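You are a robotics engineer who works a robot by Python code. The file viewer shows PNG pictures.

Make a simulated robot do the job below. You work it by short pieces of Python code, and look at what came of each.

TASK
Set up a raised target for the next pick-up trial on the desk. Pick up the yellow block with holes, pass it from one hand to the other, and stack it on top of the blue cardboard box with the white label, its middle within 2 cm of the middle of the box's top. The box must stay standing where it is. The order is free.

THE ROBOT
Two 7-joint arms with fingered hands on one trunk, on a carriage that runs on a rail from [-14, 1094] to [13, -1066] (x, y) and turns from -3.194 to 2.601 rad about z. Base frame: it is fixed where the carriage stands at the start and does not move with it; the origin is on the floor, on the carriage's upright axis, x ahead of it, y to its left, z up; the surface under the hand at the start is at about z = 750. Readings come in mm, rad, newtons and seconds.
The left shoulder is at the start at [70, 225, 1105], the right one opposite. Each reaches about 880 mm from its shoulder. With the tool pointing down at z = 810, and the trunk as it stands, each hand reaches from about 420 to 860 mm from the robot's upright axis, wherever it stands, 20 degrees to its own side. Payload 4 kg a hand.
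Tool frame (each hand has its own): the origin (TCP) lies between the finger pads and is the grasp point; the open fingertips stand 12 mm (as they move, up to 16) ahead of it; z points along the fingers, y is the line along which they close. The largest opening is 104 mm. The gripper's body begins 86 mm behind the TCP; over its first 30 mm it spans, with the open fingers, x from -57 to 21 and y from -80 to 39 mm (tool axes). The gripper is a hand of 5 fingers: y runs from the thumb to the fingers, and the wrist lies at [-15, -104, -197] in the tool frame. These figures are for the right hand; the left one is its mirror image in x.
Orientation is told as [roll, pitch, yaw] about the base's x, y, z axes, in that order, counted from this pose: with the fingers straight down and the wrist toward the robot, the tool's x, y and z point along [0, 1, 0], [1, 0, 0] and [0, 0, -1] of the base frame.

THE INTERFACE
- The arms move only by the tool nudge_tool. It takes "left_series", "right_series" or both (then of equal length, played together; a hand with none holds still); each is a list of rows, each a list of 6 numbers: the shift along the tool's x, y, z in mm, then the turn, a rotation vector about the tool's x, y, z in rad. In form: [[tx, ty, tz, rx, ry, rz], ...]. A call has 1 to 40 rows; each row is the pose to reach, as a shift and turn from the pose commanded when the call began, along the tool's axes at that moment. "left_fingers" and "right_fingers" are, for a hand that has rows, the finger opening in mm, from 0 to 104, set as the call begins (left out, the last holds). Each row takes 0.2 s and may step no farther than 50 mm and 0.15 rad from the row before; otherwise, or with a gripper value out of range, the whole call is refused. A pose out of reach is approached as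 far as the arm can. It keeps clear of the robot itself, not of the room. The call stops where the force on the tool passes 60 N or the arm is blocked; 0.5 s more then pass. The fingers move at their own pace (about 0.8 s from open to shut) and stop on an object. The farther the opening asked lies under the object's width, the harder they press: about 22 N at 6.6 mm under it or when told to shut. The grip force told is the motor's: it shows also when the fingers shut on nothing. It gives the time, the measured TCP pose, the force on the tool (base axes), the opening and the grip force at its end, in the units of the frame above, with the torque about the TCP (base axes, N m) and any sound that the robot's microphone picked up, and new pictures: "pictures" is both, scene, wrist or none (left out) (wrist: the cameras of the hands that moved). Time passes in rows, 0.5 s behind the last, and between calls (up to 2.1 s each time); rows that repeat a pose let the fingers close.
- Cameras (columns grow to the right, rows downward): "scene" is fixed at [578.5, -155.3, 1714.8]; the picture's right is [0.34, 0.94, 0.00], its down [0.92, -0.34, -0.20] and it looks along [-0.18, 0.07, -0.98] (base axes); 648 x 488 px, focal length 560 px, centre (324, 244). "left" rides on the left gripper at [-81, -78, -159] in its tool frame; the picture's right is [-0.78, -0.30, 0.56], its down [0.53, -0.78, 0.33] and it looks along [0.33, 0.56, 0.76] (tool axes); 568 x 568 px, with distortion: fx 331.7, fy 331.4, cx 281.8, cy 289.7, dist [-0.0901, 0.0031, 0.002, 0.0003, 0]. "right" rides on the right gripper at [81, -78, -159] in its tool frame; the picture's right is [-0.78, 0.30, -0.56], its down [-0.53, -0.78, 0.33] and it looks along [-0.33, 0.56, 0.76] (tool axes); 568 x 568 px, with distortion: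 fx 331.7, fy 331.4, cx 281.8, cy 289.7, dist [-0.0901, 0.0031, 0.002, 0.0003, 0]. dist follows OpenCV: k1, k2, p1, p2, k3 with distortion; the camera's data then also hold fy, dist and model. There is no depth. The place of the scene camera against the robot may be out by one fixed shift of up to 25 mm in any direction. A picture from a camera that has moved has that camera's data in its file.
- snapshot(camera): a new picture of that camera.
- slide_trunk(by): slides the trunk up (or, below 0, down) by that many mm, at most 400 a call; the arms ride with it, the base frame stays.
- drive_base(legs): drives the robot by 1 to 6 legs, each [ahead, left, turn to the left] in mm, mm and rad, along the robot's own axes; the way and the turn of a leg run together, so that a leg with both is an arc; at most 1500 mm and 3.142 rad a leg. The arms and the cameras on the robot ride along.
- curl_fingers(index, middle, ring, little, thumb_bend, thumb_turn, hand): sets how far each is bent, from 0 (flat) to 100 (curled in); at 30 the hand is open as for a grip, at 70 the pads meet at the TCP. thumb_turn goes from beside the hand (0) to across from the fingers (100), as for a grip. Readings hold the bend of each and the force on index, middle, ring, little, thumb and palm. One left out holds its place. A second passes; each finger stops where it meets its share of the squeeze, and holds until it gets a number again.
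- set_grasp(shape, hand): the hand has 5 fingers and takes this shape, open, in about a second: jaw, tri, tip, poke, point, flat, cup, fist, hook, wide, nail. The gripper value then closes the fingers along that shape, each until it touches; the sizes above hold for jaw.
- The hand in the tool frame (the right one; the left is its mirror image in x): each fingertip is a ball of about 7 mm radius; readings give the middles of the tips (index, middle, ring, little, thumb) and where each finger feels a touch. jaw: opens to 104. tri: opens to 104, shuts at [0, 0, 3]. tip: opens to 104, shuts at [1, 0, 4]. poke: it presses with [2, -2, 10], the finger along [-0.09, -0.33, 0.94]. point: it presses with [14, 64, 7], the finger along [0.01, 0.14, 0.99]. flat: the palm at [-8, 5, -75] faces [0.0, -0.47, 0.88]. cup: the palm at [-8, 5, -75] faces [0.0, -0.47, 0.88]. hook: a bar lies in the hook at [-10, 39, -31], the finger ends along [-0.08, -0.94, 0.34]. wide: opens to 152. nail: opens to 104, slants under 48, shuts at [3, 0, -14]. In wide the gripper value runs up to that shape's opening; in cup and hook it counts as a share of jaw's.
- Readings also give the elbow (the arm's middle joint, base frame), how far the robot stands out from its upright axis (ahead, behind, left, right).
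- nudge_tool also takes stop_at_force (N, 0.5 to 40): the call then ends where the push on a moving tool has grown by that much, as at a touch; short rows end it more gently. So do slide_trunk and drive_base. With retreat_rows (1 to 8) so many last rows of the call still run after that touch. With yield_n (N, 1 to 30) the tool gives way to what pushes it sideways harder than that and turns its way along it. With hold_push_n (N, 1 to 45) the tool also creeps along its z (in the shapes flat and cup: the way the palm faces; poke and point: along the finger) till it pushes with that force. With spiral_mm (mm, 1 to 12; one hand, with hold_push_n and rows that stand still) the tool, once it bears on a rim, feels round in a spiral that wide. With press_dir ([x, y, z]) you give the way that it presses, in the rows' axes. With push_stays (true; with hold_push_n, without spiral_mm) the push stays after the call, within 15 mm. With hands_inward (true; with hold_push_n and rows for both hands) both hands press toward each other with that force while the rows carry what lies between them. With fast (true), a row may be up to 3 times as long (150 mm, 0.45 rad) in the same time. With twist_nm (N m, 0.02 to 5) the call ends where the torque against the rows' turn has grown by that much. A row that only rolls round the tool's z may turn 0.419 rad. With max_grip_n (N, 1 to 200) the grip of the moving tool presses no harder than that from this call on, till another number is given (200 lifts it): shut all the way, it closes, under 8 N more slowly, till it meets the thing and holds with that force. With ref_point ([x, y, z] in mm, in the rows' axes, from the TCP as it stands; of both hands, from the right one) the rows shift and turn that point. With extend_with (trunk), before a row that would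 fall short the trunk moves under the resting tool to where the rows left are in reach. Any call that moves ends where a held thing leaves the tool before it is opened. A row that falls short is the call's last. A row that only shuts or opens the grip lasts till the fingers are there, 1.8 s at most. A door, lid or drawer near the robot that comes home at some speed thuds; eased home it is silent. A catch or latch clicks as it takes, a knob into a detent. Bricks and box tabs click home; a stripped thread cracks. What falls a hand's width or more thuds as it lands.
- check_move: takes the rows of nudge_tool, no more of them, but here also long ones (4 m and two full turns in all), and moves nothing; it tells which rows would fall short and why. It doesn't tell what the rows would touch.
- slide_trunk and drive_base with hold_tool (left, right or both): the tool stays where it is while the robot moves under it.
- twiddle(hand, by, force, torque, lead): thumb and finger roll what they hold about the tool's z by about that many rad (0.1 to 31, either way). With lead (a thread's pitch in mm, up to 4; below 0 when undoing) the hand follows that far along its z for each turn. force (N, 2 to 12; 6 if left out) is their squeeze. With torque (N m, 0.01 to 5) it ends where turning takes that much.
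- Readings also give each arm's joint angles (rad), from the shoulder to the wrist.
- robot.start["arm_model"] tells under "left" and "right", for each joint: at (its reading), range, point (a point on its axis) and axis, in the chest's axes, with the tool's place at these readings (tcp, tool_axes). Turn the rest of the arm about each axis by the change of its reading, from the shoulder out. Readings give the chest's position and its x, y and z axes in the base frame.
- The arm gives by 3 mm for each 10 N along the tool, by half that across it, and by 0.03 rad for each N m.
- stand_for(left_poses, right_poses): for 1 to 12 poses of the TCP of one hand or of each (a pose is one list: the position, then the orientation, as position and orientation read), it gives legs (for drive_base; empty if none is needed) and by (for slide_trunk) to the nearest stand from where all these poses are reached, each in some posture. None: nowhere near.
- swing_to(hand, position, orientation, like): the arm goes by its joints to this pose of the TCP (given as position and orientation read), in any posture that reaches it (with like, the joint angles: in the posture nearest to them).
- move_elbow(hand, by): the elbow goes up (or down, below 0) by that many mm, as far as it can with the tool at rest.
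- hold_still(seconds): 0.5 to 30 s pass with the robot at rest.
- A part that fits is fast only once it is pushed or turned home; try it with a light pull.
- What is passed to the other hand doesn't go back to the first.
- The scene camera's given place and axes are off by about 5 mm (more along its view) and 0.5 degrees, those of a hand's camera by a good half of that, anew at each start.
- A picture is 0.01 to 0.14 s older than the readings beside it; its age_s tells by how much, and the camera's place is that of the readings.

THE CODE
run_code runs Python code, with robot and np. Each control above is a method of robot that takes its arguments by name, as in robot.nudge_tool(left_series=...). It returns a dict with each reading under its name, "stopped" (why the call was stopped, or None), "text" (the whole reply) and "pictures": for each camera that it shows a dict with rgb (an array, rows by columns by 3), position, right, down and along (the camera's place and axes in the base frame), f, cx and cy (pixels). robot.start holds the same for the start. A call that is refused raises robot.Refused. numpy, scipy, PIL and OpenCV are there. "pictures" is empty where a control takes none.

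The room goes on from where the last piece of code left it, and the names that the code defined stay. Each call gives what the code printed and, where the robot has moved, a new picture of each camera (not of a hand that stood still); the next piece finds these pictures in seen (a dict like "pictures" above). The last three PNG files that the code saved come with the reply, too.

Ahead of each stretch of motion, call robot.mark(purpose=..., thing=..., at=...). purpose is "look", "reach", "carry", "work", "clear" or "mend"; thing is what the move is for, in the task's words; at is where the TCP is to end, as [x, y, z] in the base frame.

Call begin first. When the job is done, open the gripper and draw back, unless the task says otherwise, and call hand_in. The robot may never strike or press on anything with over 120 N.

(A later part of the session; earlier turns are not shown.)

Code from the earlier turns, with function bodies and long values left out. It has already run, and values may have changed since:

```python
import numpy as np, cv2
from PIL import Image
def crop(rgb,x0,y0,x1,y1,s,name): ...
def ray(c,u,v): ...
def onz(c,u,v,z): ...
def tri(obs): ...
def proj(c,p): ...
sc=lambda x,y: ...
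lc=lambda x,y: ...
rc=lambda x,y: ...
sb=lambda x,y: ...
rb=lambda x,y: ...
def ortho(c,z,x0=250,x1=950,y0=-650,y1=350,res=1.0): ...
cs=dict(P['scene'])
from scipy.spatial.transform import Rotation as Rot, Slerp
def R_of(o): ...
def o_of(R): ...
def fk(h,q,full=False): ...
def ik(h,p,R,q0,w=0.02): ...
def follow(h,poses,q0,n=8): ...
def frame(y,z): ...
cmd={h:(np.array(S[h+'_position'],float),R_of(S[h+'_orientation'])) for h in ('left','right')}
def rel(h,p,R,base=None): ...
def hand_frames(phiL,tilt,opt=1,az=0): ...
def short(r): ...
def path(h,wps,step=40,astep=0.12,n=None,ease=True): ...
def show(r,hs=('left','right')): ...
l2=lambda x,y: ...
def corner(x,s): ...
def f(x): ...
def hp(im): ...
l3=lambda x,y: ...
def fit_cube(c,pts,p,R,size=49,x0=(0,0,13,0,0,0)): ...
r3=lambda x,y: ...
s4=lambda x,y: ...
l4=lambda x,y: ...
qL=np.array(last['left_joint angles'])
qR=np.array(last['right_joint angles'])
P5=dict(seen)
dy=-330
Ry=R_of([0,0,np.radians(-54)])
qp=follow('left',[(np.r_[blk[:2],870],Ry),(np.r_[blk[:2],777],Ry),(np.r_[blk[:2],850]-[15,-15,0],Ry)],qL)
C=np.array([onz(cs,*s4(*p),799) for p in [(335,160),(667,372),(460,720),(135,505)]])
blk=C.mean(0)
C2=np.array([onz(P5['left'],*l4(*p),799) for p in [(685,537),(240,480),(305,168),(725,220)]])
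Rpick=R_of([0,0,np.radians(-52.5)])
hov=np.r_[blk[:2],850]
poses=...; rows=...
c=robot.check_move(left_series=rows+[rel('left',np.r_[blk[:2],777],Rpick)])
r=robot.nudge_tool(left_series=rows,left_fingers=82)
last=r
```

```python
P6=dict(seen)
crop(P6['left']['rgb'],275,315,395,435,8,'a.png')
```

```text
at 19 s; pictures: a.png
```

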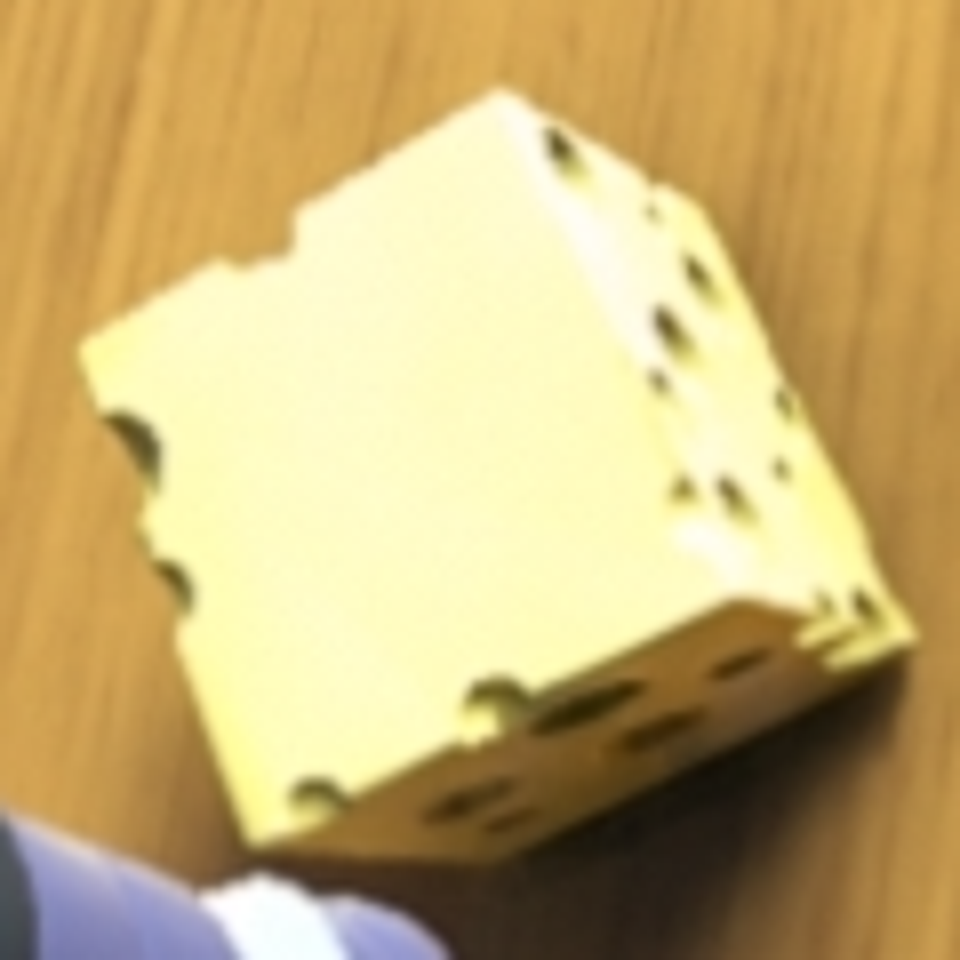

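```python
l6=lambda x,y:(275+x/8-.5,315+y/8-.5)
pL=np.array(last['left_position']);RLm=R_of(last['left_orientation'])
pts=[(l6(77,345),(1,1,-1)),(l6(500,85),(-1,1,-1)),(l6(742,597),(-1,-1,-1)),(l6(255,850),(1,-1,-1)),(l6(920,642),(-1,-1,1)),(l6(693,200),(-1,1,1)),(l6(490,862),(1,-1,1))]
t,a,e=fit_cube(P6['left'],pts,pL,RLm,49,(0,0,75,0,0,0));print(t,a,e)
ctr=pL+RLm@(t+[0,3,0]);print(ctr)
assert np.linalg.norm(ctr-[701,-232,775])<9
Rpick=R_of([0,0,np.radians(-52.5-a[2])])
pk=np.r_[ctr[:2],777.5]
rows,poses=path('left',[(pk,Rpick)],n=4)
r=robot.nudge_tool(left_series=rows);cmd['left']=poses[-1];show(r,['left'])
if r['stopped'] is None and np.linalg.norm(r['left_force'])<4:
    r=robot.nudge_tool(left_series=[[0]*6],left_fingers=0,max_grip_n=200);last=r;print(r['text'])
```

```text
[ 5.71 -2.38 75.6 ] [-0.65  0.58 -0.86] 0.5410170476621943
[ 706.09 -228.02  773.7 ]
t 20.6 stopped None
  left position [707.3, -228.5, 777.0]
  left orientation [-0.003, -0.001, -0.904]
  left force [-0.4, 0.3, 0.6]
  left ft_torque [-0.01, 0.02, 0.05]
  left width 80.9
  left grasp_force 0.0
  left finger forces [0.1, 0.0, 0.1, 0.0, 0.0, 0.1]
  left fingertips [[-8.9, 48.0, 3.6], [9.0, 47.5, 4.2], [25.0, -6.3, -54.7], [37.2, -8.1, -62.0], [-0.2, -49.5, 3.6]]
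  left joint angles [0.967, 0.169, -0.967, 0.552, 1.368, -0.806, -0.873]
  left elbow [355.5, -61.8, 1074.3]
 chest [3.3, -330.2, 1255.8]
t: 23.0
left_position: [707.5, -228.3, 777.2]
left_orientation: [-0.001, -0.001, -0.904]
left_force: [-0.7, 0.7, 0.4]
left_mean force: [0.06, 0.02, 0.14]
left_ft_torque: [-0.01, 0.01, -0.01]
left_width: 40.0
left_grasp_force: 21.9
left_shape: tri
left_bend: [54.0, 54.0, 99.0, 100.0, 55.0, 100.0]
left_finger forces: [10.9, 10.8, 0.0, 0.1, 21.7, 0.0]
left_fingertips: [[-8.2, 28.2, 4.5], [8.9, 28.3, 4.0], [25.4, -6.2, -61.6], [36.4, -8.5, -67.1], [-0.1, -28.5, 2.6]]
left_touch: [[-7.5, 24.4, 3.8], [9.2, 24.2, 3.8], -, -, [0.3, -25.1, 3.5]]
left_joint angles: [0.967, 0.169, -0.967, 0.553, 1.367, -0.806, -0.871]
left_elbow: [355.5, -61.8, 1074.3]
right_position: [517.6, -582.4, 1097.3]
right_orientation: [1.22, 0.61, -0.051]
right_force: [-0.2, -0.6, 1.0]
right_mean force: [0.05, 0.1, 0.01]
right_ft_torque: [-0.01, 0.01, -0.03]
right_width: 82.9
right_grasp_force: 0.1
right_shape: tri
right_bend: [38.0, 38.0, 95.0, 96.0, 39.0, 98.0]
right_finger forces: [0.0, 0.0, 0.0, 0.1, 0.1, 0.0]
right_fingertips: [[9.0, 49.1, 4.1], [-9.3, 48.8, 3.9], [-24.8, -8.3, -54.9], [-37.2, -8.0, -62.6], [-0.5, -50.6, 3.1]]
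right_joint angles: [0.496, 1.215, -0.421, 1.81, -1.169, 1.033, -2.073]
right_elbow: [149.0, -869.6, 1150.0]
left joints allow a turn about the tool's z of: [0.0, -1.745]
trunk travel left (down, up): [-751.0, 189.0]
robot x, y, heading: [3.0, -330.1, 0.007]
stands out: [765.0, 228.0, 1645.0, 958.0]
chest position: [3.4, -330.3, 1255.8]
chest axes: [[1.0, 0.0032, 0.0], [-0.0032, 1.0, 0.0], [0.0, 0.0, 1.0]]
at 23 s; pictures: scene, left
```

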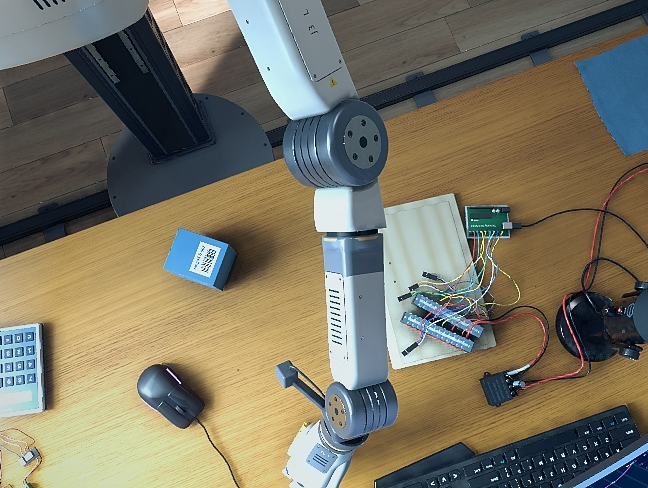

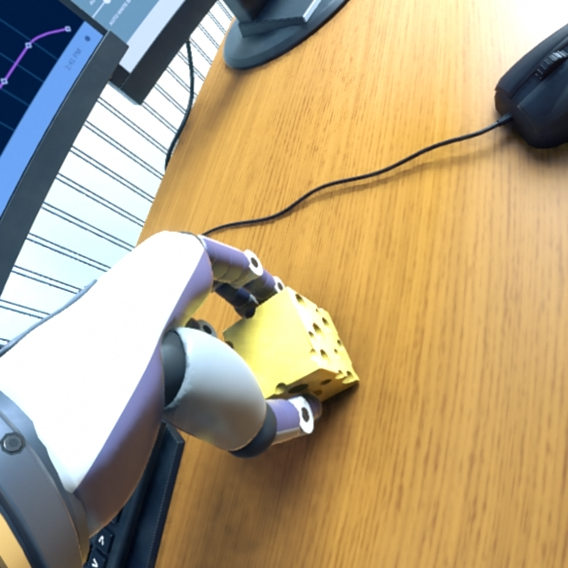

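```python
P7=dict(seen)
H=np.array([560,-310,1020.]);RL,RR=hand_frames(45,-20,2)
cL=np.array([-0.5,-0.4,3.0])
pLh=H-RL@cL; pRpre=H-RR[:,2]*80
Rplace=R_of([0,0,np.radians(50.8)])
slL=Slerp([0,1],Rot.from_matrix([Rpick,RL]));slR=Slerp([0,1],Rot.from_matrix([cmd['right'][1],RR]))
midL=(np.array([630,-265,915.]),slL(0.55).as_matrix())
midR=((cmd['right'][0]+pRpre)/2,slR(0.5).as_matrix())
print(np.degrees(Rot.from_matrix(Rpick.T@RL).magnitude()))
rowsL,posesL=path('left',[(pk+[-8,0,45],slL(0.05).as_matrix()),midL],step=30,astep=0.09)
rowsR,posesR=path('right',[midR],n=len(rowsL))
c=robot.check_move(left_series=rowsL+[rel('left',pLh,RL)],right_series=rowsR+[rel('right',pRpre,RR)]);print(len(rowsL),short(c))
c2=robot.check_move(right_series=[rel('right',pRpre,RR),rel('right',H,RR),rel('right',[362,-299,925],Rplace),rel('right',[362,-299,858],Rplace)]);print(short(c2))
if 'short' not in c['text']:
    robot.mark(purpose='carry',thing='yellow block with holes, to the pass between the hands',at=pLh.round().tolist())
    r=robot.nudge_tool(left_series=rowsL,right_series=rowsR)
    cmd['left']=posesL[-1];cmd['right']=posesR[-1];last=r;print(r['text'])
```

```text
70.27418610733353
11 every row is in reach
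every row is in reach
t: 25.7
left_position: [629.9, -262.9, 914.1]
left_orientation: [-0.504, -0.467, -0.72]
left_force: [0.2, 1.0, -0.7]
left_ft_torque: [0.0, 0.02, 0.02]
left_width: 39.8
left_grasp_force: 22.0
left_shape: tri
left_bend: [54.0, 54.0, 100.0, 100.0, 55.0, 100.0]
left_finger forces: [10.6, 10.7, 0.0, 0.0, 21.6, 0.1]
left_fingertips: [[-8.2, 28.2, 4.5], [8.9, 28.3, 4.0], [25.4, -5.0, -65.8], [36.5, -5.8, -70.8], [-0.1, -28.5, 2.6]]
left_touch: [[-7.8, 24.4, 4.1], [8.4, 23.9, 3.8], -, -, [-0.3, -25.4, 3.4]]
left_joint angles: [0.675, 0.485, -0.707, 1.253, 1.799, -0.812, -0.707]
left_elbow: [277.4, 44.8, 1025.4]
right_position: [538.9, -484.7, 1045.2]
right_orientation: [1.616, 0.7, 0.117]
right_force: [0.7, 0.8, -0.4]
right_ft_torque: [-0.02, 0.0, -0.03]
right_width: 82.9
right_grasp_force: 0.1
right_shape: tri
right_bend: [38.0, 38.0, 95.0, 96.0, 39.0, 98.0]
right_finger forces: [0.0, 0.0, 0.0, 0.1, 0.0, 0.1]
right_fingertips: [[9.0, 49.1, 4.1], [-9.3, 48.8, 3.9], [-24.8, -8.3, -54.9], [-37.2, -8.0, -62.6], [-0.5, -50.6, 3.1]]
right_joint angles: [0.417, 0.941, -0.518, 1.784, -1.206, 0.803, -1.981]
right_elbow: [174.9, -821.3, 1073.7]
left joints allow a turn about the tool's z of: [1.047, -0.349]
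right joints allow a turn about the tool's z of: [2.094, -0.873]
trunk travel left (down, up): [-751.0, 189.0]
robot x, y, heading: [3.0, -330.1, 0.007]
stands out: [690.0, 228.0, 1645.0, 958.0]
chest position: [3.4, -330.3, 1256.1]
chest axes: [[1.0, 0.0032, 0.0], [-0.0032, 1.0, 0.0], [0.0, 0.0, 1.0]]
at 26 s; pictures: scene, right, left
```

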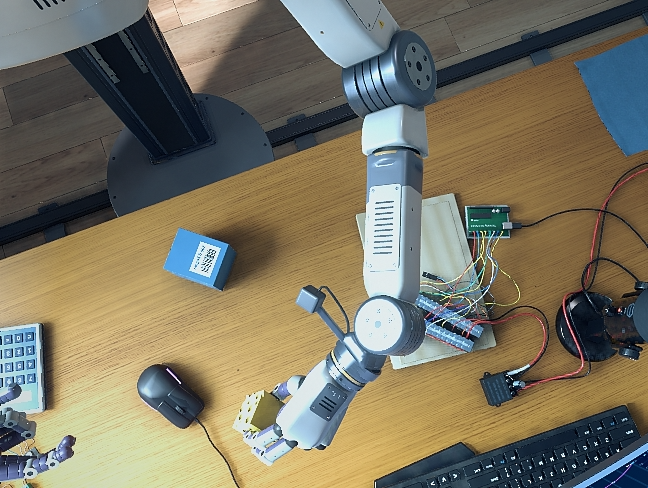

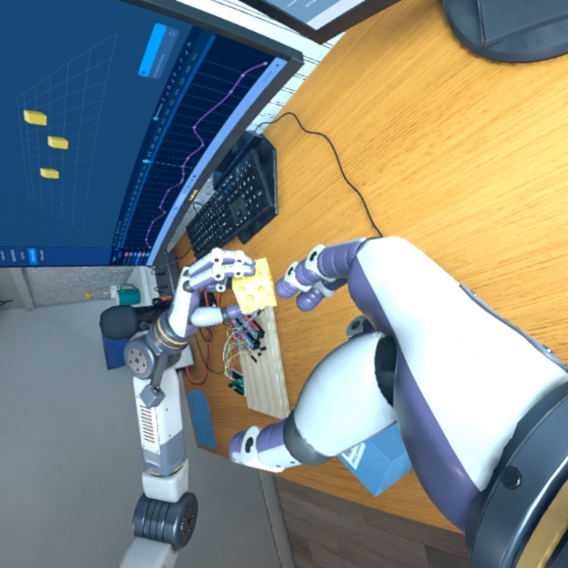

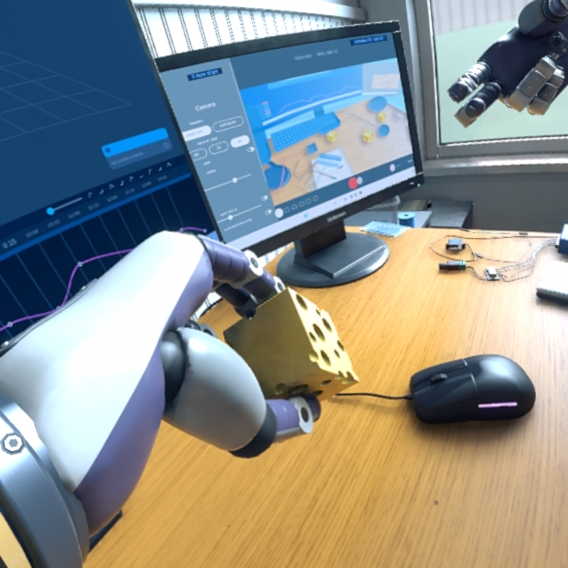

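```python
rowsL,posesL=path('left',[(pLh,RL)],step=30,astep=0.09)
rowsR,posesR=path('right',[(pRpre,RR)],n=len(rowsL))
r=robot.nudge_tool(left_series=rowsL,right_series=rowsR)
cmd['left']=posesL[-1];cmd['right']=posesR[-1];last=r;print(r['text']);print(pLh,o_of(RL),pRpre,o_of(RR))
```

```text
t: 28.0
left_position: [559.8, -306.4, 1021.9]
left_orientation: [-1.1, -0.73, -0.326]
left_force: [-0.6, -0.3, -0.3]
left_ft_torque: [-0.03, 0.02, 0.0]
left_width: 39.5
left_grasp_force: 22.1
left_shape: tri
left_bend: [54.0, 54.0, 100.0, 100.0, 58.0, 100.0]
left_finger forces: [10.5, 11.3, 0.1, 0.0, 22.0, 0.0]
left_fingertips: [[-9.2, 27.8, 4.6], [8.9, 28.3, 4.0], [25.4, -4.2, -64.2], [36.5, -5.8, -70.8], [1.5, -29.1, 2.7]]
left_touch: [[-9.0, 23.2, 4.2], [9.5, 24.5, 3.7], -, -, [2.1, -25.7, 3.6]]
left_joint angles: [0.37, 0.428, -0.452, 1.59, 2.108, -0.698, -0.723]
left_elbow: [204.8, 27.8, 968.9]
right_position: [559.5, -384.1, 992.5]
right_orientation: [2.048, 0.73, 0.332]
right_force: [0.0, -0.3, 0.6]
right_ft_torque: [-0.03, 0.0, -0.01]
right_width: 82.9
right_grasp_force: 0.1
right_shape: tri
right_bend: [38.0, 38.0, 95.0, 96.0, 39.0, 98.0]
right_finger forces: [0.0, 0.0, 0.0, 0.0, 0.1, 0.1]
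right_fingertips: [[9.0, 49.1, 4.1], [-9.3, 48.8, 3.9], [-24.8, -8.3, -54.9], [-37.2, -8.0, -62.6], [-0.5, -50.6, 3.1]]
right_joint angles: [0.342, 0.59, -0.571, 1.618, -1.161, 0.651, -2.068]
right_elbow: [189.1, -734.4, 985.8]
left joints allow a turn about the tool's z of: [2.443, -0.349]
right joints allow a turn about the tool's z of: [2.094, -0.698]
trunk travel left (down, up): [-751.0, 189.0]
robot x, y, heading: [3.0, -330.1, 0.007]
stands out: [617.0, 228.0, 1645.0, 958.0]
chest position: [3.3, -330.3, 1255.3]
chest axes: [[1.0, 0.0032, 0.0], [-0.0032, 1.0, 0.0], [0.0, 0.0, 1.0]]
[ 560.64 -307.16 1020.96] [-1.1  -0.73 -0.33] [ 560.   -385.18  992.64] [2.05 0.73 0.33]
at 28 s; pictures: scene, right, left
```

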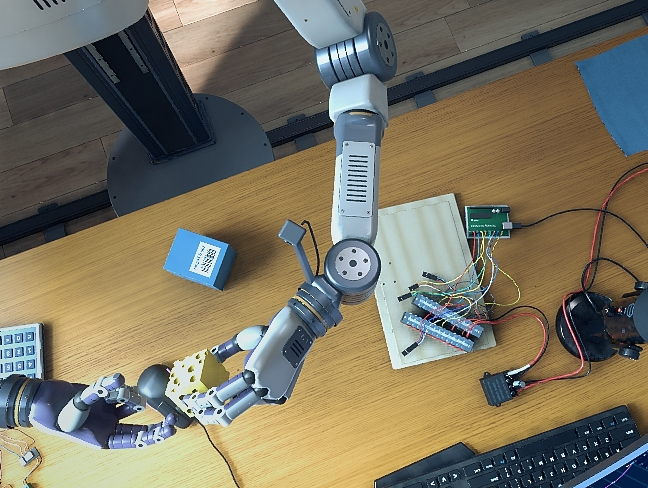

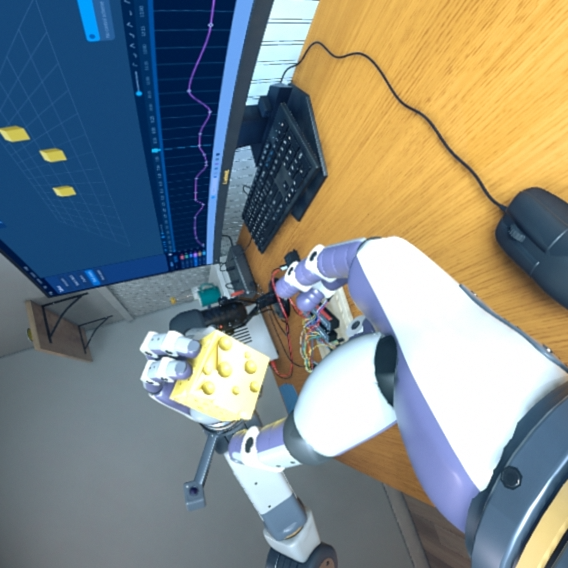

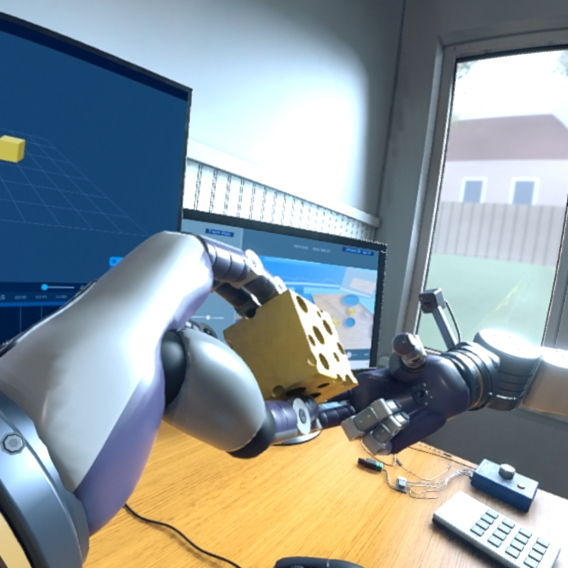

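```python
P8=dict(seen)
a=Image.fromarray(P7['left']['rgb']).crop((210,240,370,460)).resize((640,880),Image.BICUBIC)
b=Image.fromarray(P8['left']['rgb']).crop((210,240,370,460)).resize((640,880),Image.BICUBIC)
im=Image.new('RGB',(1280,880));im.paste(a,(0,0));im.paste(b,(640,0));im.save('a.png')
crop(P8['right']['rgb'],135,310,295,450,6,'b.png')
crop(P8['scene']['rgb'],60,300,320,470,4,'c.png')
```

```text
at 28 s; pictures: a.png, b.png, c.png
```

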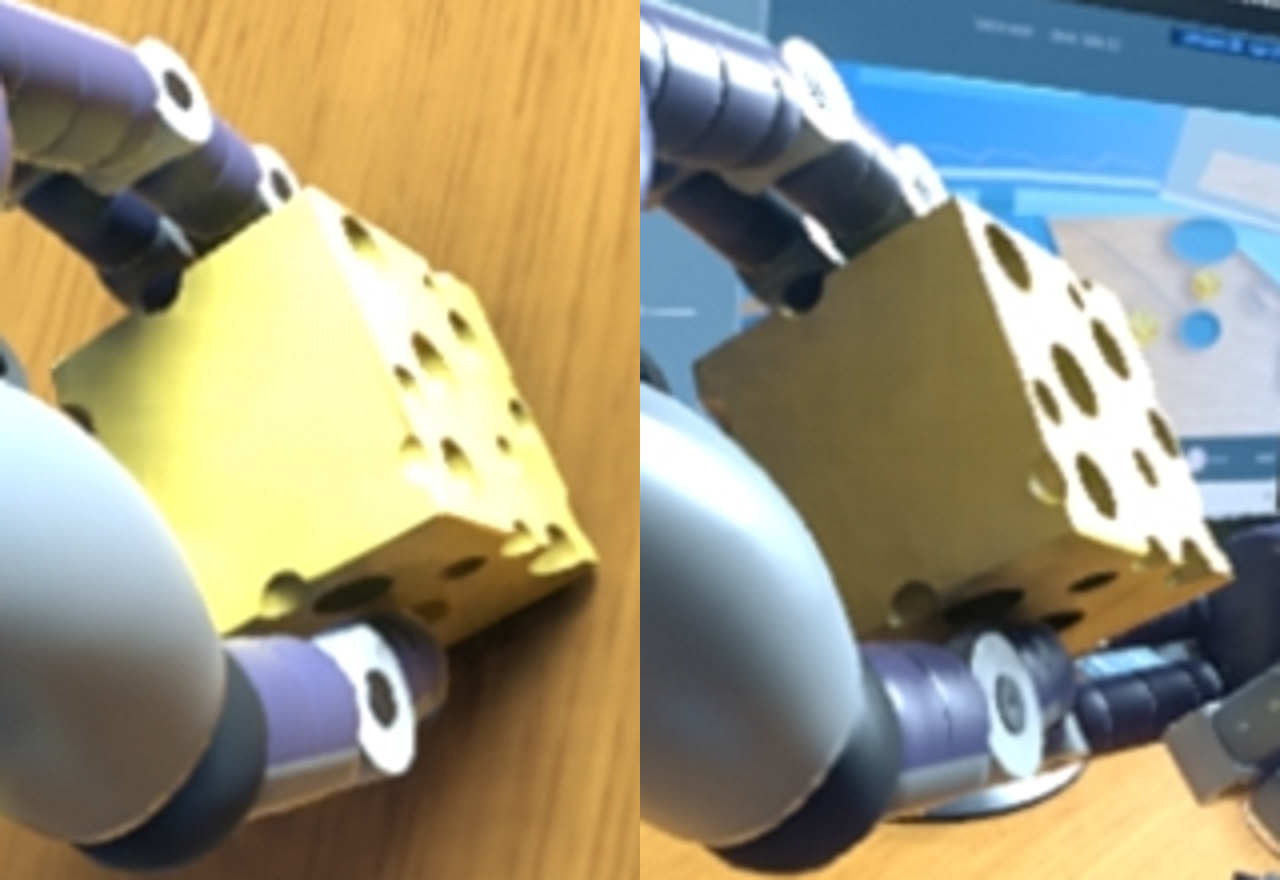

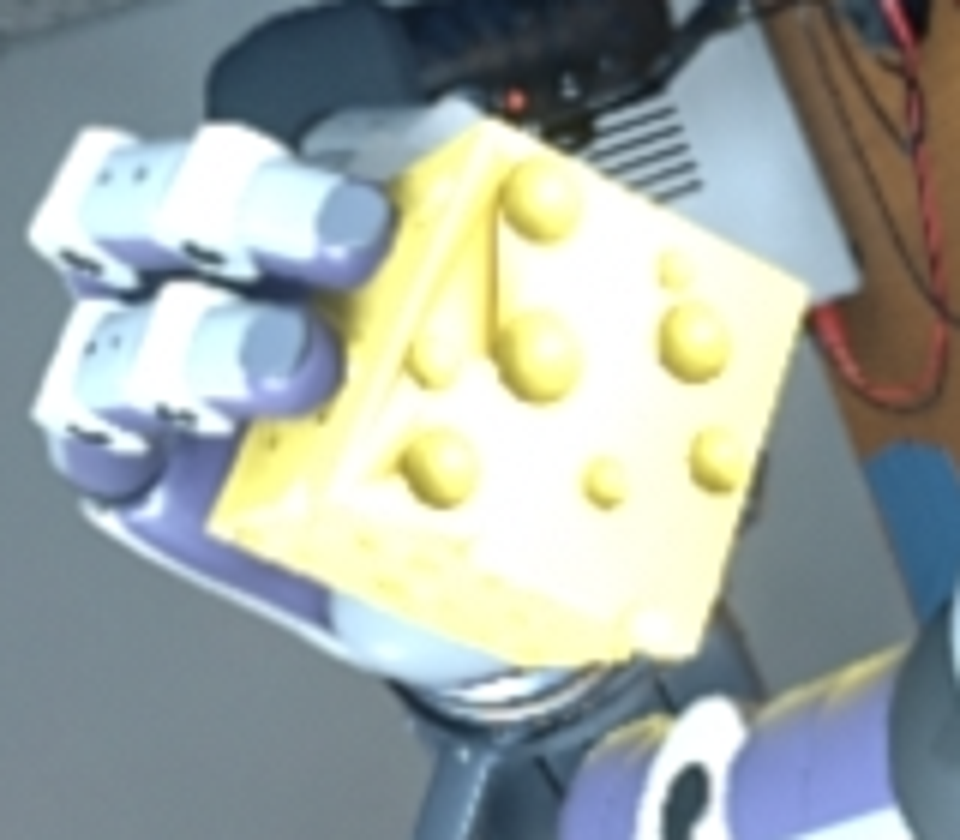

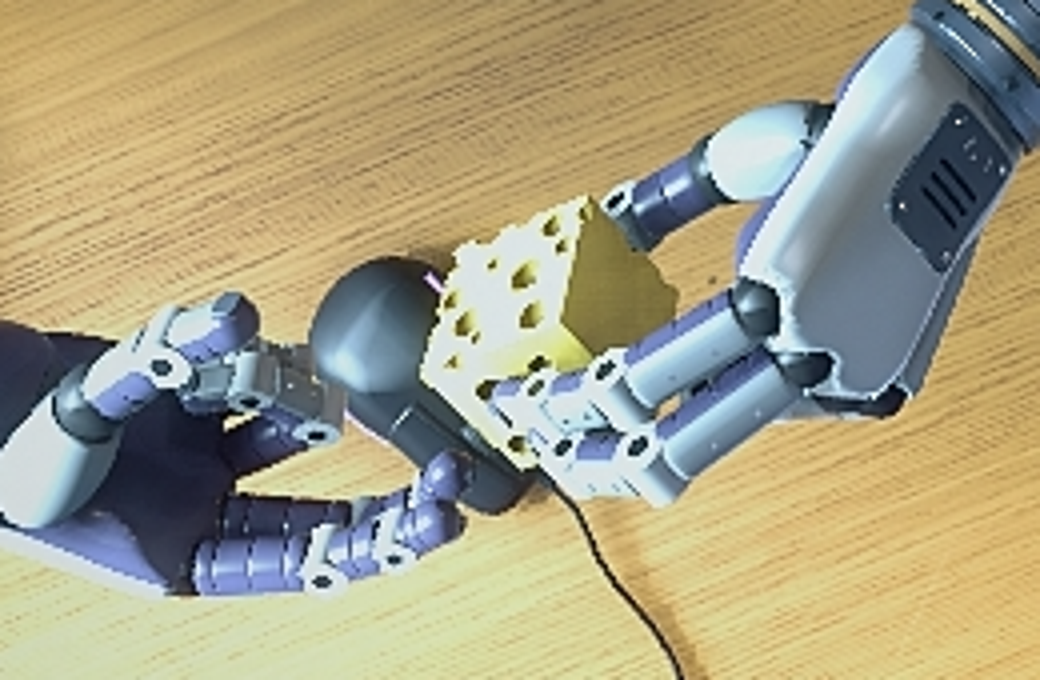

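```python
l7=lambda x,y:(210+x/4-.5,240+y/4-.5)
l8=lambda x,y:(210+(x-640)/4-.5,240+y/4-.5)
r8=lambda x,y:(135+x/6-.5,310+y/6-.5)
pL=np.array(last['left_position']);RLm=R_of(last['left_orientation'])
pR=np.array(last['right_position']);RRm=R_of(last['right_orientation'])
pts=[(l7(52,368),(1,1,-1)),(l7(308,184),(-1,1,-1)),(l7(442,514),(-1,-1,-1)),(l7(598,564),(-1,-1,1)),(l7(470,286),(-1,1,1))]
print('at grasp',fit_cube(P7['left'],pts,np.array([707.5,-228.3,777.2]),R_of([-0.001,-0.001,-0.904]),49,(0,0,3,0,0,0)))
pts=[(l8(692,364),(1,1,-1)),(l8(956,193),(-1,1,-1)),(l8(1078,532),(-1,-1,-1)),(l8(1234,576),(-1,-1,1)),(l8(1114,294),(-1,1,1))]
tl,al,e=fit_cube(P8['left'],pts,pL,RLm,49,(0,0,3,0,0,0));print('now',tl,al,e)
print('in right tool, by left cam',RRm.T@(pL+RLm@(tl+[0,3,0])-pR),np.degrees(Rot.from_matrix(RRm.T@RLm@Rot.from_rotvec(np.radians(al)).as_matrix()@(RL.T@RR)).as_rotvec()))
pts=[(r8(487,120),(1,1,-1)),(r8(811,293),(-1,1,-1)),(r8(695,657),(-1,-1,-1)),(r8(207,530),(1,-1,1))]
print('right cam',fit_cube(P8['right'],pts,pR,RRm,49,(0,0,80,0,0,0)))
im=cv2.resize(P8['right']['rgb'],None,fx=3,fy=3,interpolation=cv2.INTER_CUBIC)
for (p,R,tips) in [(pR,RRm,np.array(last['right_fingertips'])[[0,1,4]]),(pL,RLm,np.array(last['left_fingertips'])[[0,1]])]:
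  for t in tips:
    q=p+R@t;uv=proj(P8['right'],q)[0];d=(q-P8['right']['position'])@P8['right']['along']
    cv2.circle(im,tuple(int(round(v)) for v in (uv+.5)*3),int(7*331/d*3),(255,0,0),1)
Image.fromarray(im[700:1500,380:1100]).save('a.png')
```

```text
at grasp (array([-1.26, -3.33,  4.41]), array([-0.34,  0.04, -0.23]), np.float64(0.5790972582029212))
now [ 1.05 -3.88  2.69] [-0.71  0.49  1.72] 0.2951300328701336
in right tool, by left cam [ 0.08  0.53 80.38] [ 0.36 -0.95 -2.03]
right cam (array([-3.13, -2.59, 86.75]), array([-0.18, -0.6 , -2.38]), np.float64(0.4750002391971293))
at 28 s; pictures: a.png
```

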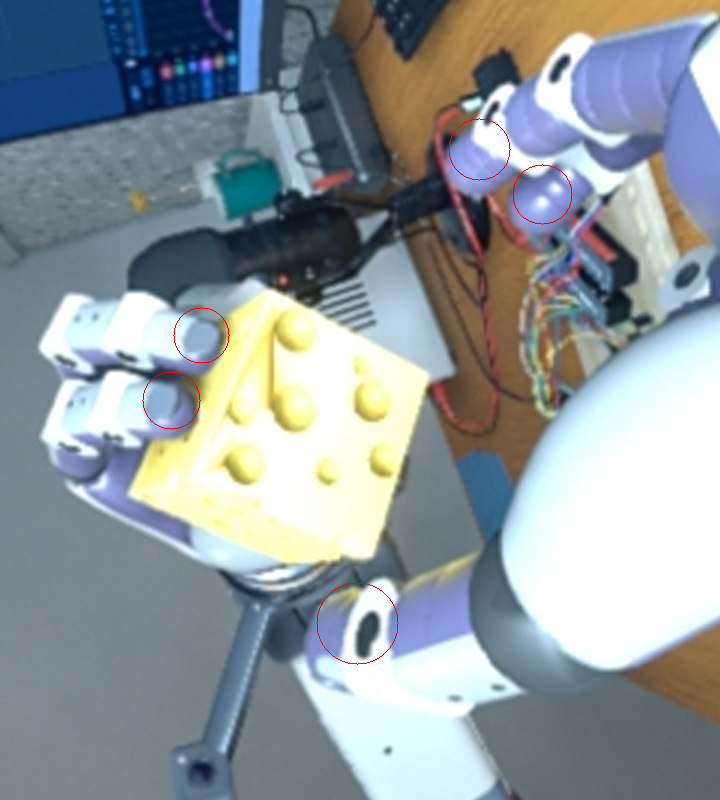

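```python
RRg=RR@Rot.from_euler('z',-2.1,degrees=True).as_matrix()
pRg=pRpre+RR@np.array([-0.7,0.3,76])
robot.mark(purpose='reach',thing='yellow block with holes (take it from the left hand)',at=pRg.round().tolist())
rows,poses=path('right',[(pRg,RRg)],n=5)
r=robot.nudge_tool(right_series=rows);cmd['right']=poses[-1];show(r)
if r['stopped'] is None and np.linalg.norm(r['right_force'])<4 and r['left_width']>35 and max(r['right_finger forces'])<1:
    r=robot.nudge_tool(right_series=[[0]*6],right_fingers=0,max_grip_n=200);print(r['text'])
last=r
```

```text
t 29.5 stopped None
  left position [560.2, -306.2, 1021.9]
  left orientation [-1.1, -0.73, -0.326]
  left force [0.1, 0.4, 0.1]
  left ft_torque [0.01, 0.02, -0.01]
  left width 39.3
  left grasp_force 22.2
  left finger forces [11.2, 10.4, 0.1, 0.0, 21.8, 0.0]
  left fingertips [[-9.2, 27.8, 4.6], [8.9, 28.3, 4.0], [25.4, -4.2, -64.2], [36.5, -5.8, -70.8], [0.0, -30.2, 3.1]]
  left joint angles [0.372, 0.428, -0.452, 1.59, 2.108, -0.7, -0.723]
  left elbow [204.8, 27.8, 968.9]
  right position [560.5, -313.4, 1016.6]
  right orientation [2.03, 0.693, 0.306]
  right force [0.4, -0.2, -0.6]
  right ft_torque [-0.01, 0.02, 0.01]
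  right width 82.9
  right grasp_force 0.1
  right finger forces [0.0, 0.1, 0.0, 0.1, 0.1, 0.0]
  right fingertips [[9.0, 49.1, 4.1], [-9.3, 48.8, 3.9], [-24.8, -8.3, -54.9], [-37.2, -8.0, -62.6], [-0.5, -50.6, 3.1]]
  right joint angles [0.442, 0.522, -0.726, 1.679, -1.361, 0.478, -1.876]
  right elbow [217.8, -711.5, 990.9]
 chest [3.5, -330.3, 1255.3]
t: 32.1
left_position: [559.9, -306.4, 1022.0]
left_orientation: [-1.102, -0.729, -0.326]
left_force: [-0.4, 0.4, 0.1]
left_mean force: [-0.16, -0.05, -0.44]
left_ft_torque: [0.02, 0.01, 0.04]
left_width: 38.8
left_grasp_force: 22.2
left_shape: tri
left_bend: [54.0, 54.0, 100.0, 100.0, 55.0, 100.0]
left_finger forces: [10.8, 10.2, 0.0, 0.1, 21.6, 0.0]
left_fingertips: [[-9.2, 27.8, 4.6], [8.0, 28.0, 4.7], [25.4, -4.2, -64.2], [36.5, -5.8, -70.8], [0.0, -30.2, 3.1]]
left_touch: [[-9.0, 22.6, 4.3], [7.8, 24.5, 4.3], -, -, [-0.7, -25.6, 3.7]]
left_joint angles: [0.37, 0.428, -0.452, 1.59, 2.108, -0.698, -0.723]
left_elbow: [204.8, 27.8, 968.9]
right_position: [559.7, -313.2, 1017.9]
right_orientation: [2.03, 0.693, 0.306]
right_force: [0.3, 0.3, 0.7]
right_mean force: [0.29, 0.05, -0.02]
right_ft_torque: [0.01, 0.03, 0.01]
right_width: 39.2
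right_grasp_force: 21.9
right_shape: tri
right_bend: [56.0, 56.0, 99.0, 100.0, 55.0, 100.0]
right_finger forces: [10.9, 10.2, 0.1, 0.0, 20.3, 0.1]
right_fingertips: [[7.9, 25.5, 4.0], [-8.7, 25.6, 2.7], [-25.3, -7.7, -62.1], [-36.0, -8.0, -66.5], [-0.4, -31.6, 3.2]]
right_touch: [[8.4, 21.1, 4.1], [-8.4, 21.0, 4.7], -, -, [-0.5, -27.2, 2.8]]
right_joint angles: [0.44, 0.52, -0.726, 1.677, -1.36, 0.478, -1.878]
right_elbow: [216.0, -708.4, 990.8]
right joints allow a turn about the tool's z of: [2.269, -0.698]
trunk travel left (down, up): [-751.0, 189.0]
robot x, y, heading: [3.0, -330.1, 0.007]
stands out: [617.0, 228.0, 1645.0, 958.0]
chest position: [3.4, -330.3, 1255.3]
chest axes: [[1.0, 0.0032, 0.0], [-0.0032, 1.0, 0.0], [0.0, 0.0, 1.0]]
at 32 s; pictures: scene, right
```

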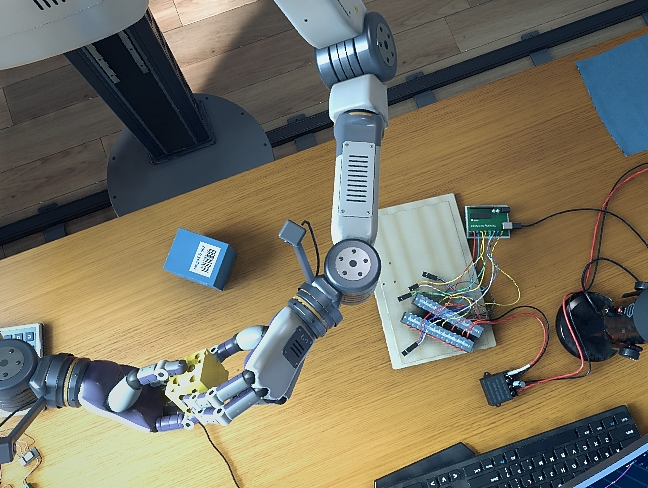

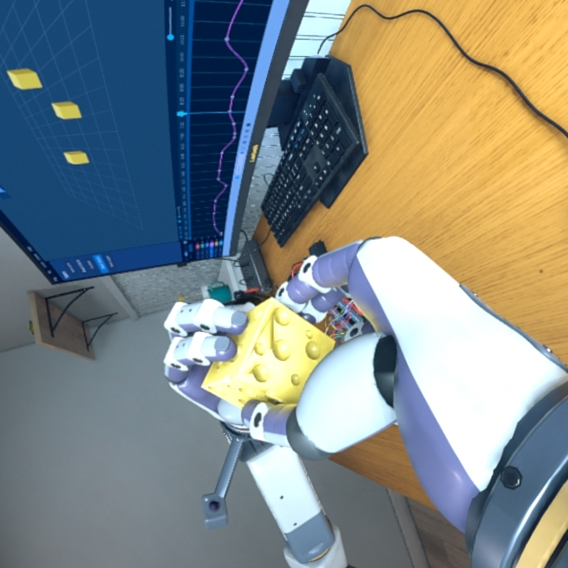

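```python
pLb=pLh-RL[:,2]*175
rows,poses=path('left',[(pLb,RL)])
rows=[[0]*6]+rows
c=robot.check_move(left_series=rows);print(short(c))
robot.mark(purpose='clear',thing='yellow block with holes (left hand lets go)',at=pLb.round().tolist())
r=robot.nudge_tool(left_series=rows,left_fingers=82);cmd['left']=poses[-1];last=r;print(r['text'])
```

```text
every row is in reach
t: 34.9
left_position: [559.5, -140.0, 1079.8]
left_orientation: [-1.101, -0.73, -0.327]
left_force: [0.2, -0.6, 1.3]
left_ft_torque: [0.03, -0.02, 0.04]
left_width: 84.7
left_grasp_force: 0.1
left_shape: tri
left_bend: [38.0, 38.0, 95.0, 96.0, 37.0, 98.0]
left_finger forces: [0.0, 0.0, 0.0, 0.1, 0.0, 0.0]
left_fingertips: [[-9.5, 47.9, 3.9], [8.8, 47.6, 4.2], [25.1, -6.9, -55.4], [35.6, -7.2, -61.8], [-0.1, -48.8, 2.9]]
left_joint angles: [0.353, 0.682, -0.195, 1.566, 2.306, -0.967, -0.658]
left_elbow: [184.4, 107.4, 1010.8]
right_position: [559.4, -313.2, 1017.8]
right_orientation: [2.03, 0.693, 0.306]
right_force: [0.2, 0.0, 0.1]
right_ft_torque: [-0.01, 0.01, -0.02]
right_width: 38.9
right_grasp_force: 22.2
right_shape: tri
right_bend: [56.0, 56.0, 100.0, 100.0, 55.0, 100.0]
right_finger forces: [10.7, 9.8, 0.0, 0.1, 20.4, 0.0]
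right_fingertips: [[9.4, 25.6, 4.0], [-10.2, 25.1, 2.7], [-24.9, -3.5, -65.8], [-37.1, -6.0, -70.7], [1.0, -32.1, 3.0]]
right_touch: [[9.0, 22.1, 4.3], [-7.5, 21.2, 4.3], -, -, [-0.2, -26.6, 3.3]]
right_joint angles: [0.44, 0.52, -0.726, 1.677, -1.36, 0.48, -1.88]
right_elbow: [216.0, -708.4, 990.8]
left joints allow a turn about the tool's z of: [2.094, -3.84]
trunk travel left (down, up): [-751.0, 189.0]
robot x, y, heading: [3.0, -330.1, 0.007]
stands out: [621.0, 228.0, 1645.0, 958.0]
chest position: [3.3, -330.2, 1255.5]
chest axes: [[1.0, 0.0032, 0.0], [-0.0032, 1.0, 0.0], [0.0, 0.0, 1.0]]
at 35 s; pictures: scene, left
```

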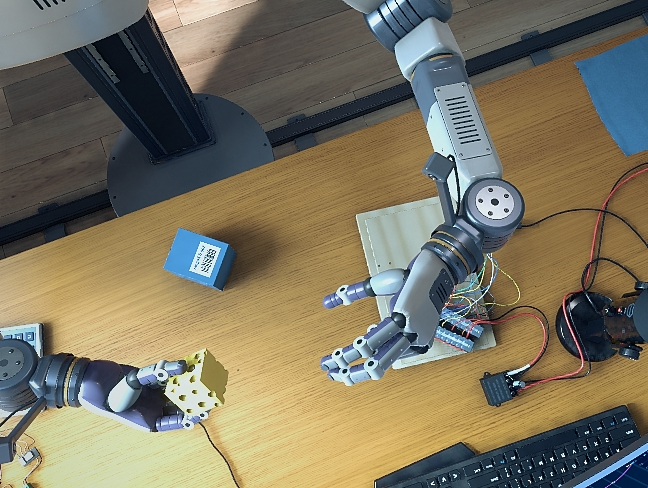

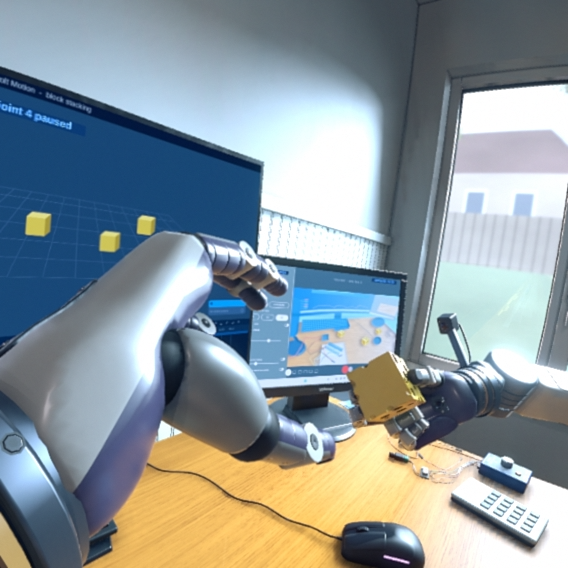

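```python
Rplace=R_of([0,0,np.radians(50.8)])
cR=np.array([0,-2.5,5.5])
boxc=np.array([362.5,-299.5,833])
pHov=boxc+[0,0,24.5+40]-Rplace@cR
sl=Slerp([0,1],Rot.from_matrix([cmd['right'][1],Rplace]));print(np.degrees(Rot.from_matrix(Rplace.T@cmd['right'][1]).magnitude()))
rows,poses=path('right',[(np.array([440,-305,965.]),sl(0.65).as_matrix()),(pHov,Rplace)],step=30,astep=0.1)
c=robot.check_move(right_series=rows+[rel('right',pHov-[0,0,45],Rplace)]);print(len(rows),c['text'])
if 'short' not in c['text']:
    robot.mark(purpose='carry',thing='yellow block with holes, onto the blue cardboard box',at=(pHov-[0,0,40]).round().tolist())
    r=robot.nudge_tool(right_series=rows);cmd['right']=poses[-1];last=r;print(r['text']);print(pHov)
```

```text
133.80773063794686
26 every row is in reach
right fingertips at the last pose, as now bent (base frame): [[373.0, -271.0, 854.0], [386.0, -283.0, 855.0], [381.0, -316.0, 923.0], [389.0, -325.0, 929.0], [343.0, -321.0, 855.0]]
t: 40.6
left_position: [560.9, -141.0, 1080.2]
left_orientation: [-1.101, -0.73, -0.327]
left_force: [1.3, 0.2, 0.1]
left_ft_torque: [0.03, 0.01, 0.02]
left_width: 84.7
left_grasp_force: 0.0
left_shape: tri
left_bend: [38.0, 38.0, 95.0, 96.0, 37.0, 98.0]
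left_finger forces: [0.0, 0.0, 0.1, 0.0, 0.1, 0.0]
left_fingertips: [[-9.5, 47.9, 3.9], [8.8, 47.6, 4.2], [25.1, -6.9, -55.4], [35.6, -7.2, -61.8], [-0.1, -48.8, 2.9]]
left_joint angles: [0.353, 0.682, -0.197, 1.566, 2.306, -0.967, -0.66]
left_elbow: [185.4, 105.9, 1012.2]
right_position: [364.5, -297.2, 903.5]
right_orientation: [-0.003, 0.001, 0.888]
right_force: [0.7, -0.4, -0.6]
right_ft_torque: [-0.01, 0.0, 0.02]
right_width: 38.7
right_grasp_force: 22.2
right_shape: tri
right_bend: [55.0, 56.0, 100.0, 100.0, 55.0, 100.0]
right_finger forces: [11.2, 9.6, 0.0, 0.1, 21.0, 0.1]
right_fingertips: [[9.4, 25.6, 4.0], [-9.2, 25.6, 4.0], [-24.9, -3.5, -65.8], [-37.1, -6.0, -70.7], [0.1, -32.3, 3.1]]
right_touch: [[8.6, 22.3, 3.7], [-8.9, 20.8, 4.0], -, -, [0.5, -27.8, 2.8]]
right_joint angles: [0.819, 0.511, -1.405, 2.229, -2.649, 1.281, -2.416]
right_elbow: [302.5, -704.0, 1051.0]
right joints allow a turn about the tool's z of: [1.047, -0.524]
trunk travel left (down, up): [-751.0, 189.0]
robot x, y, heading: [3.0, -330.1, 0.007]
stands out: [621.0, 228.0, 1645.0, 958.0]
chest position: [3.3, -330.4, 1255.5]
chest axes: [[1.0, 0.0032, 0.0001], [-0.0032, 1.0, 0.0001], [-0.0001, -0.0001, 1.0]]
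[ 364.08 -297.56  903.  ]
at 41 s; pictures: scene, right
```

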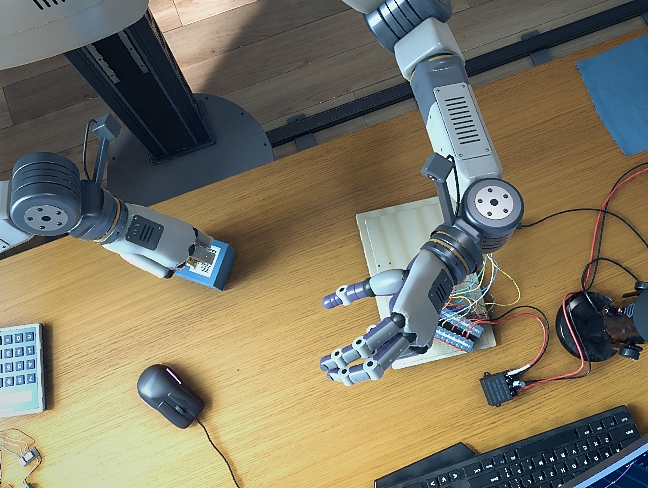

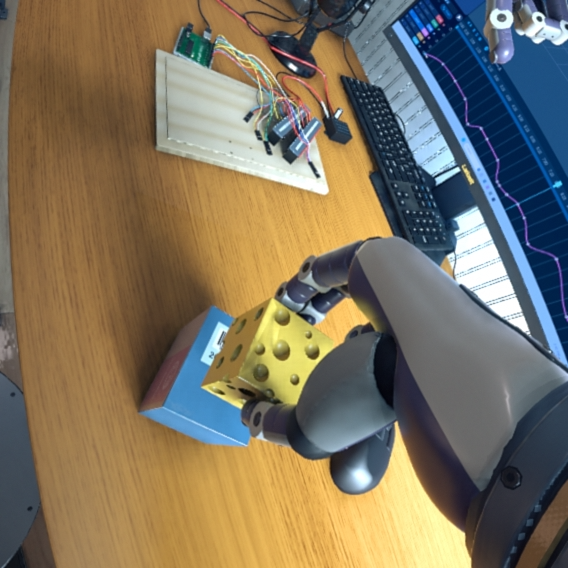

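```python
P9=dict(seen)
crop(P9['right']['rgb'],130,285,350,455,5,'a.png')
pR=np.array(last['right_position']);RRm=R_of(last['right_orientation'])
im=cv2.resize(P9['right']['rgb'],None,fx=5,fy=5,interpolation=cv2.INTER_CUBIC)
def wire(im,c,ctr,R,half,col,s=5):
    import itertools
    V=list(itertools.product((-1,1),repeat=3))
    uv={v:tuple(int(round(k)) for k in (proj(c,ctr+R@(np.array(v)*half))[0]+.5)*s) for v in V}
    for a in V:
        for b in V:
            if a<b and sum(x!=y for x,y in zip(a,b))==1: cv2.line(im,uv[a],uv[b],col,1)
wire(im,P9['right'],boxc-[0,0,41.5],Rplace,np.array([35,42.5,41.5]),(255,0,0))
wire(im,P9['right'],pR+RRm@cR,RRm,np.array([24.5]*3),(0,255,0))
Image.fromarray(im[285*5:455*5,130*5:350*5]).save('b.png')
```

```text
at 41 s; pictures: a.png, b.png
```

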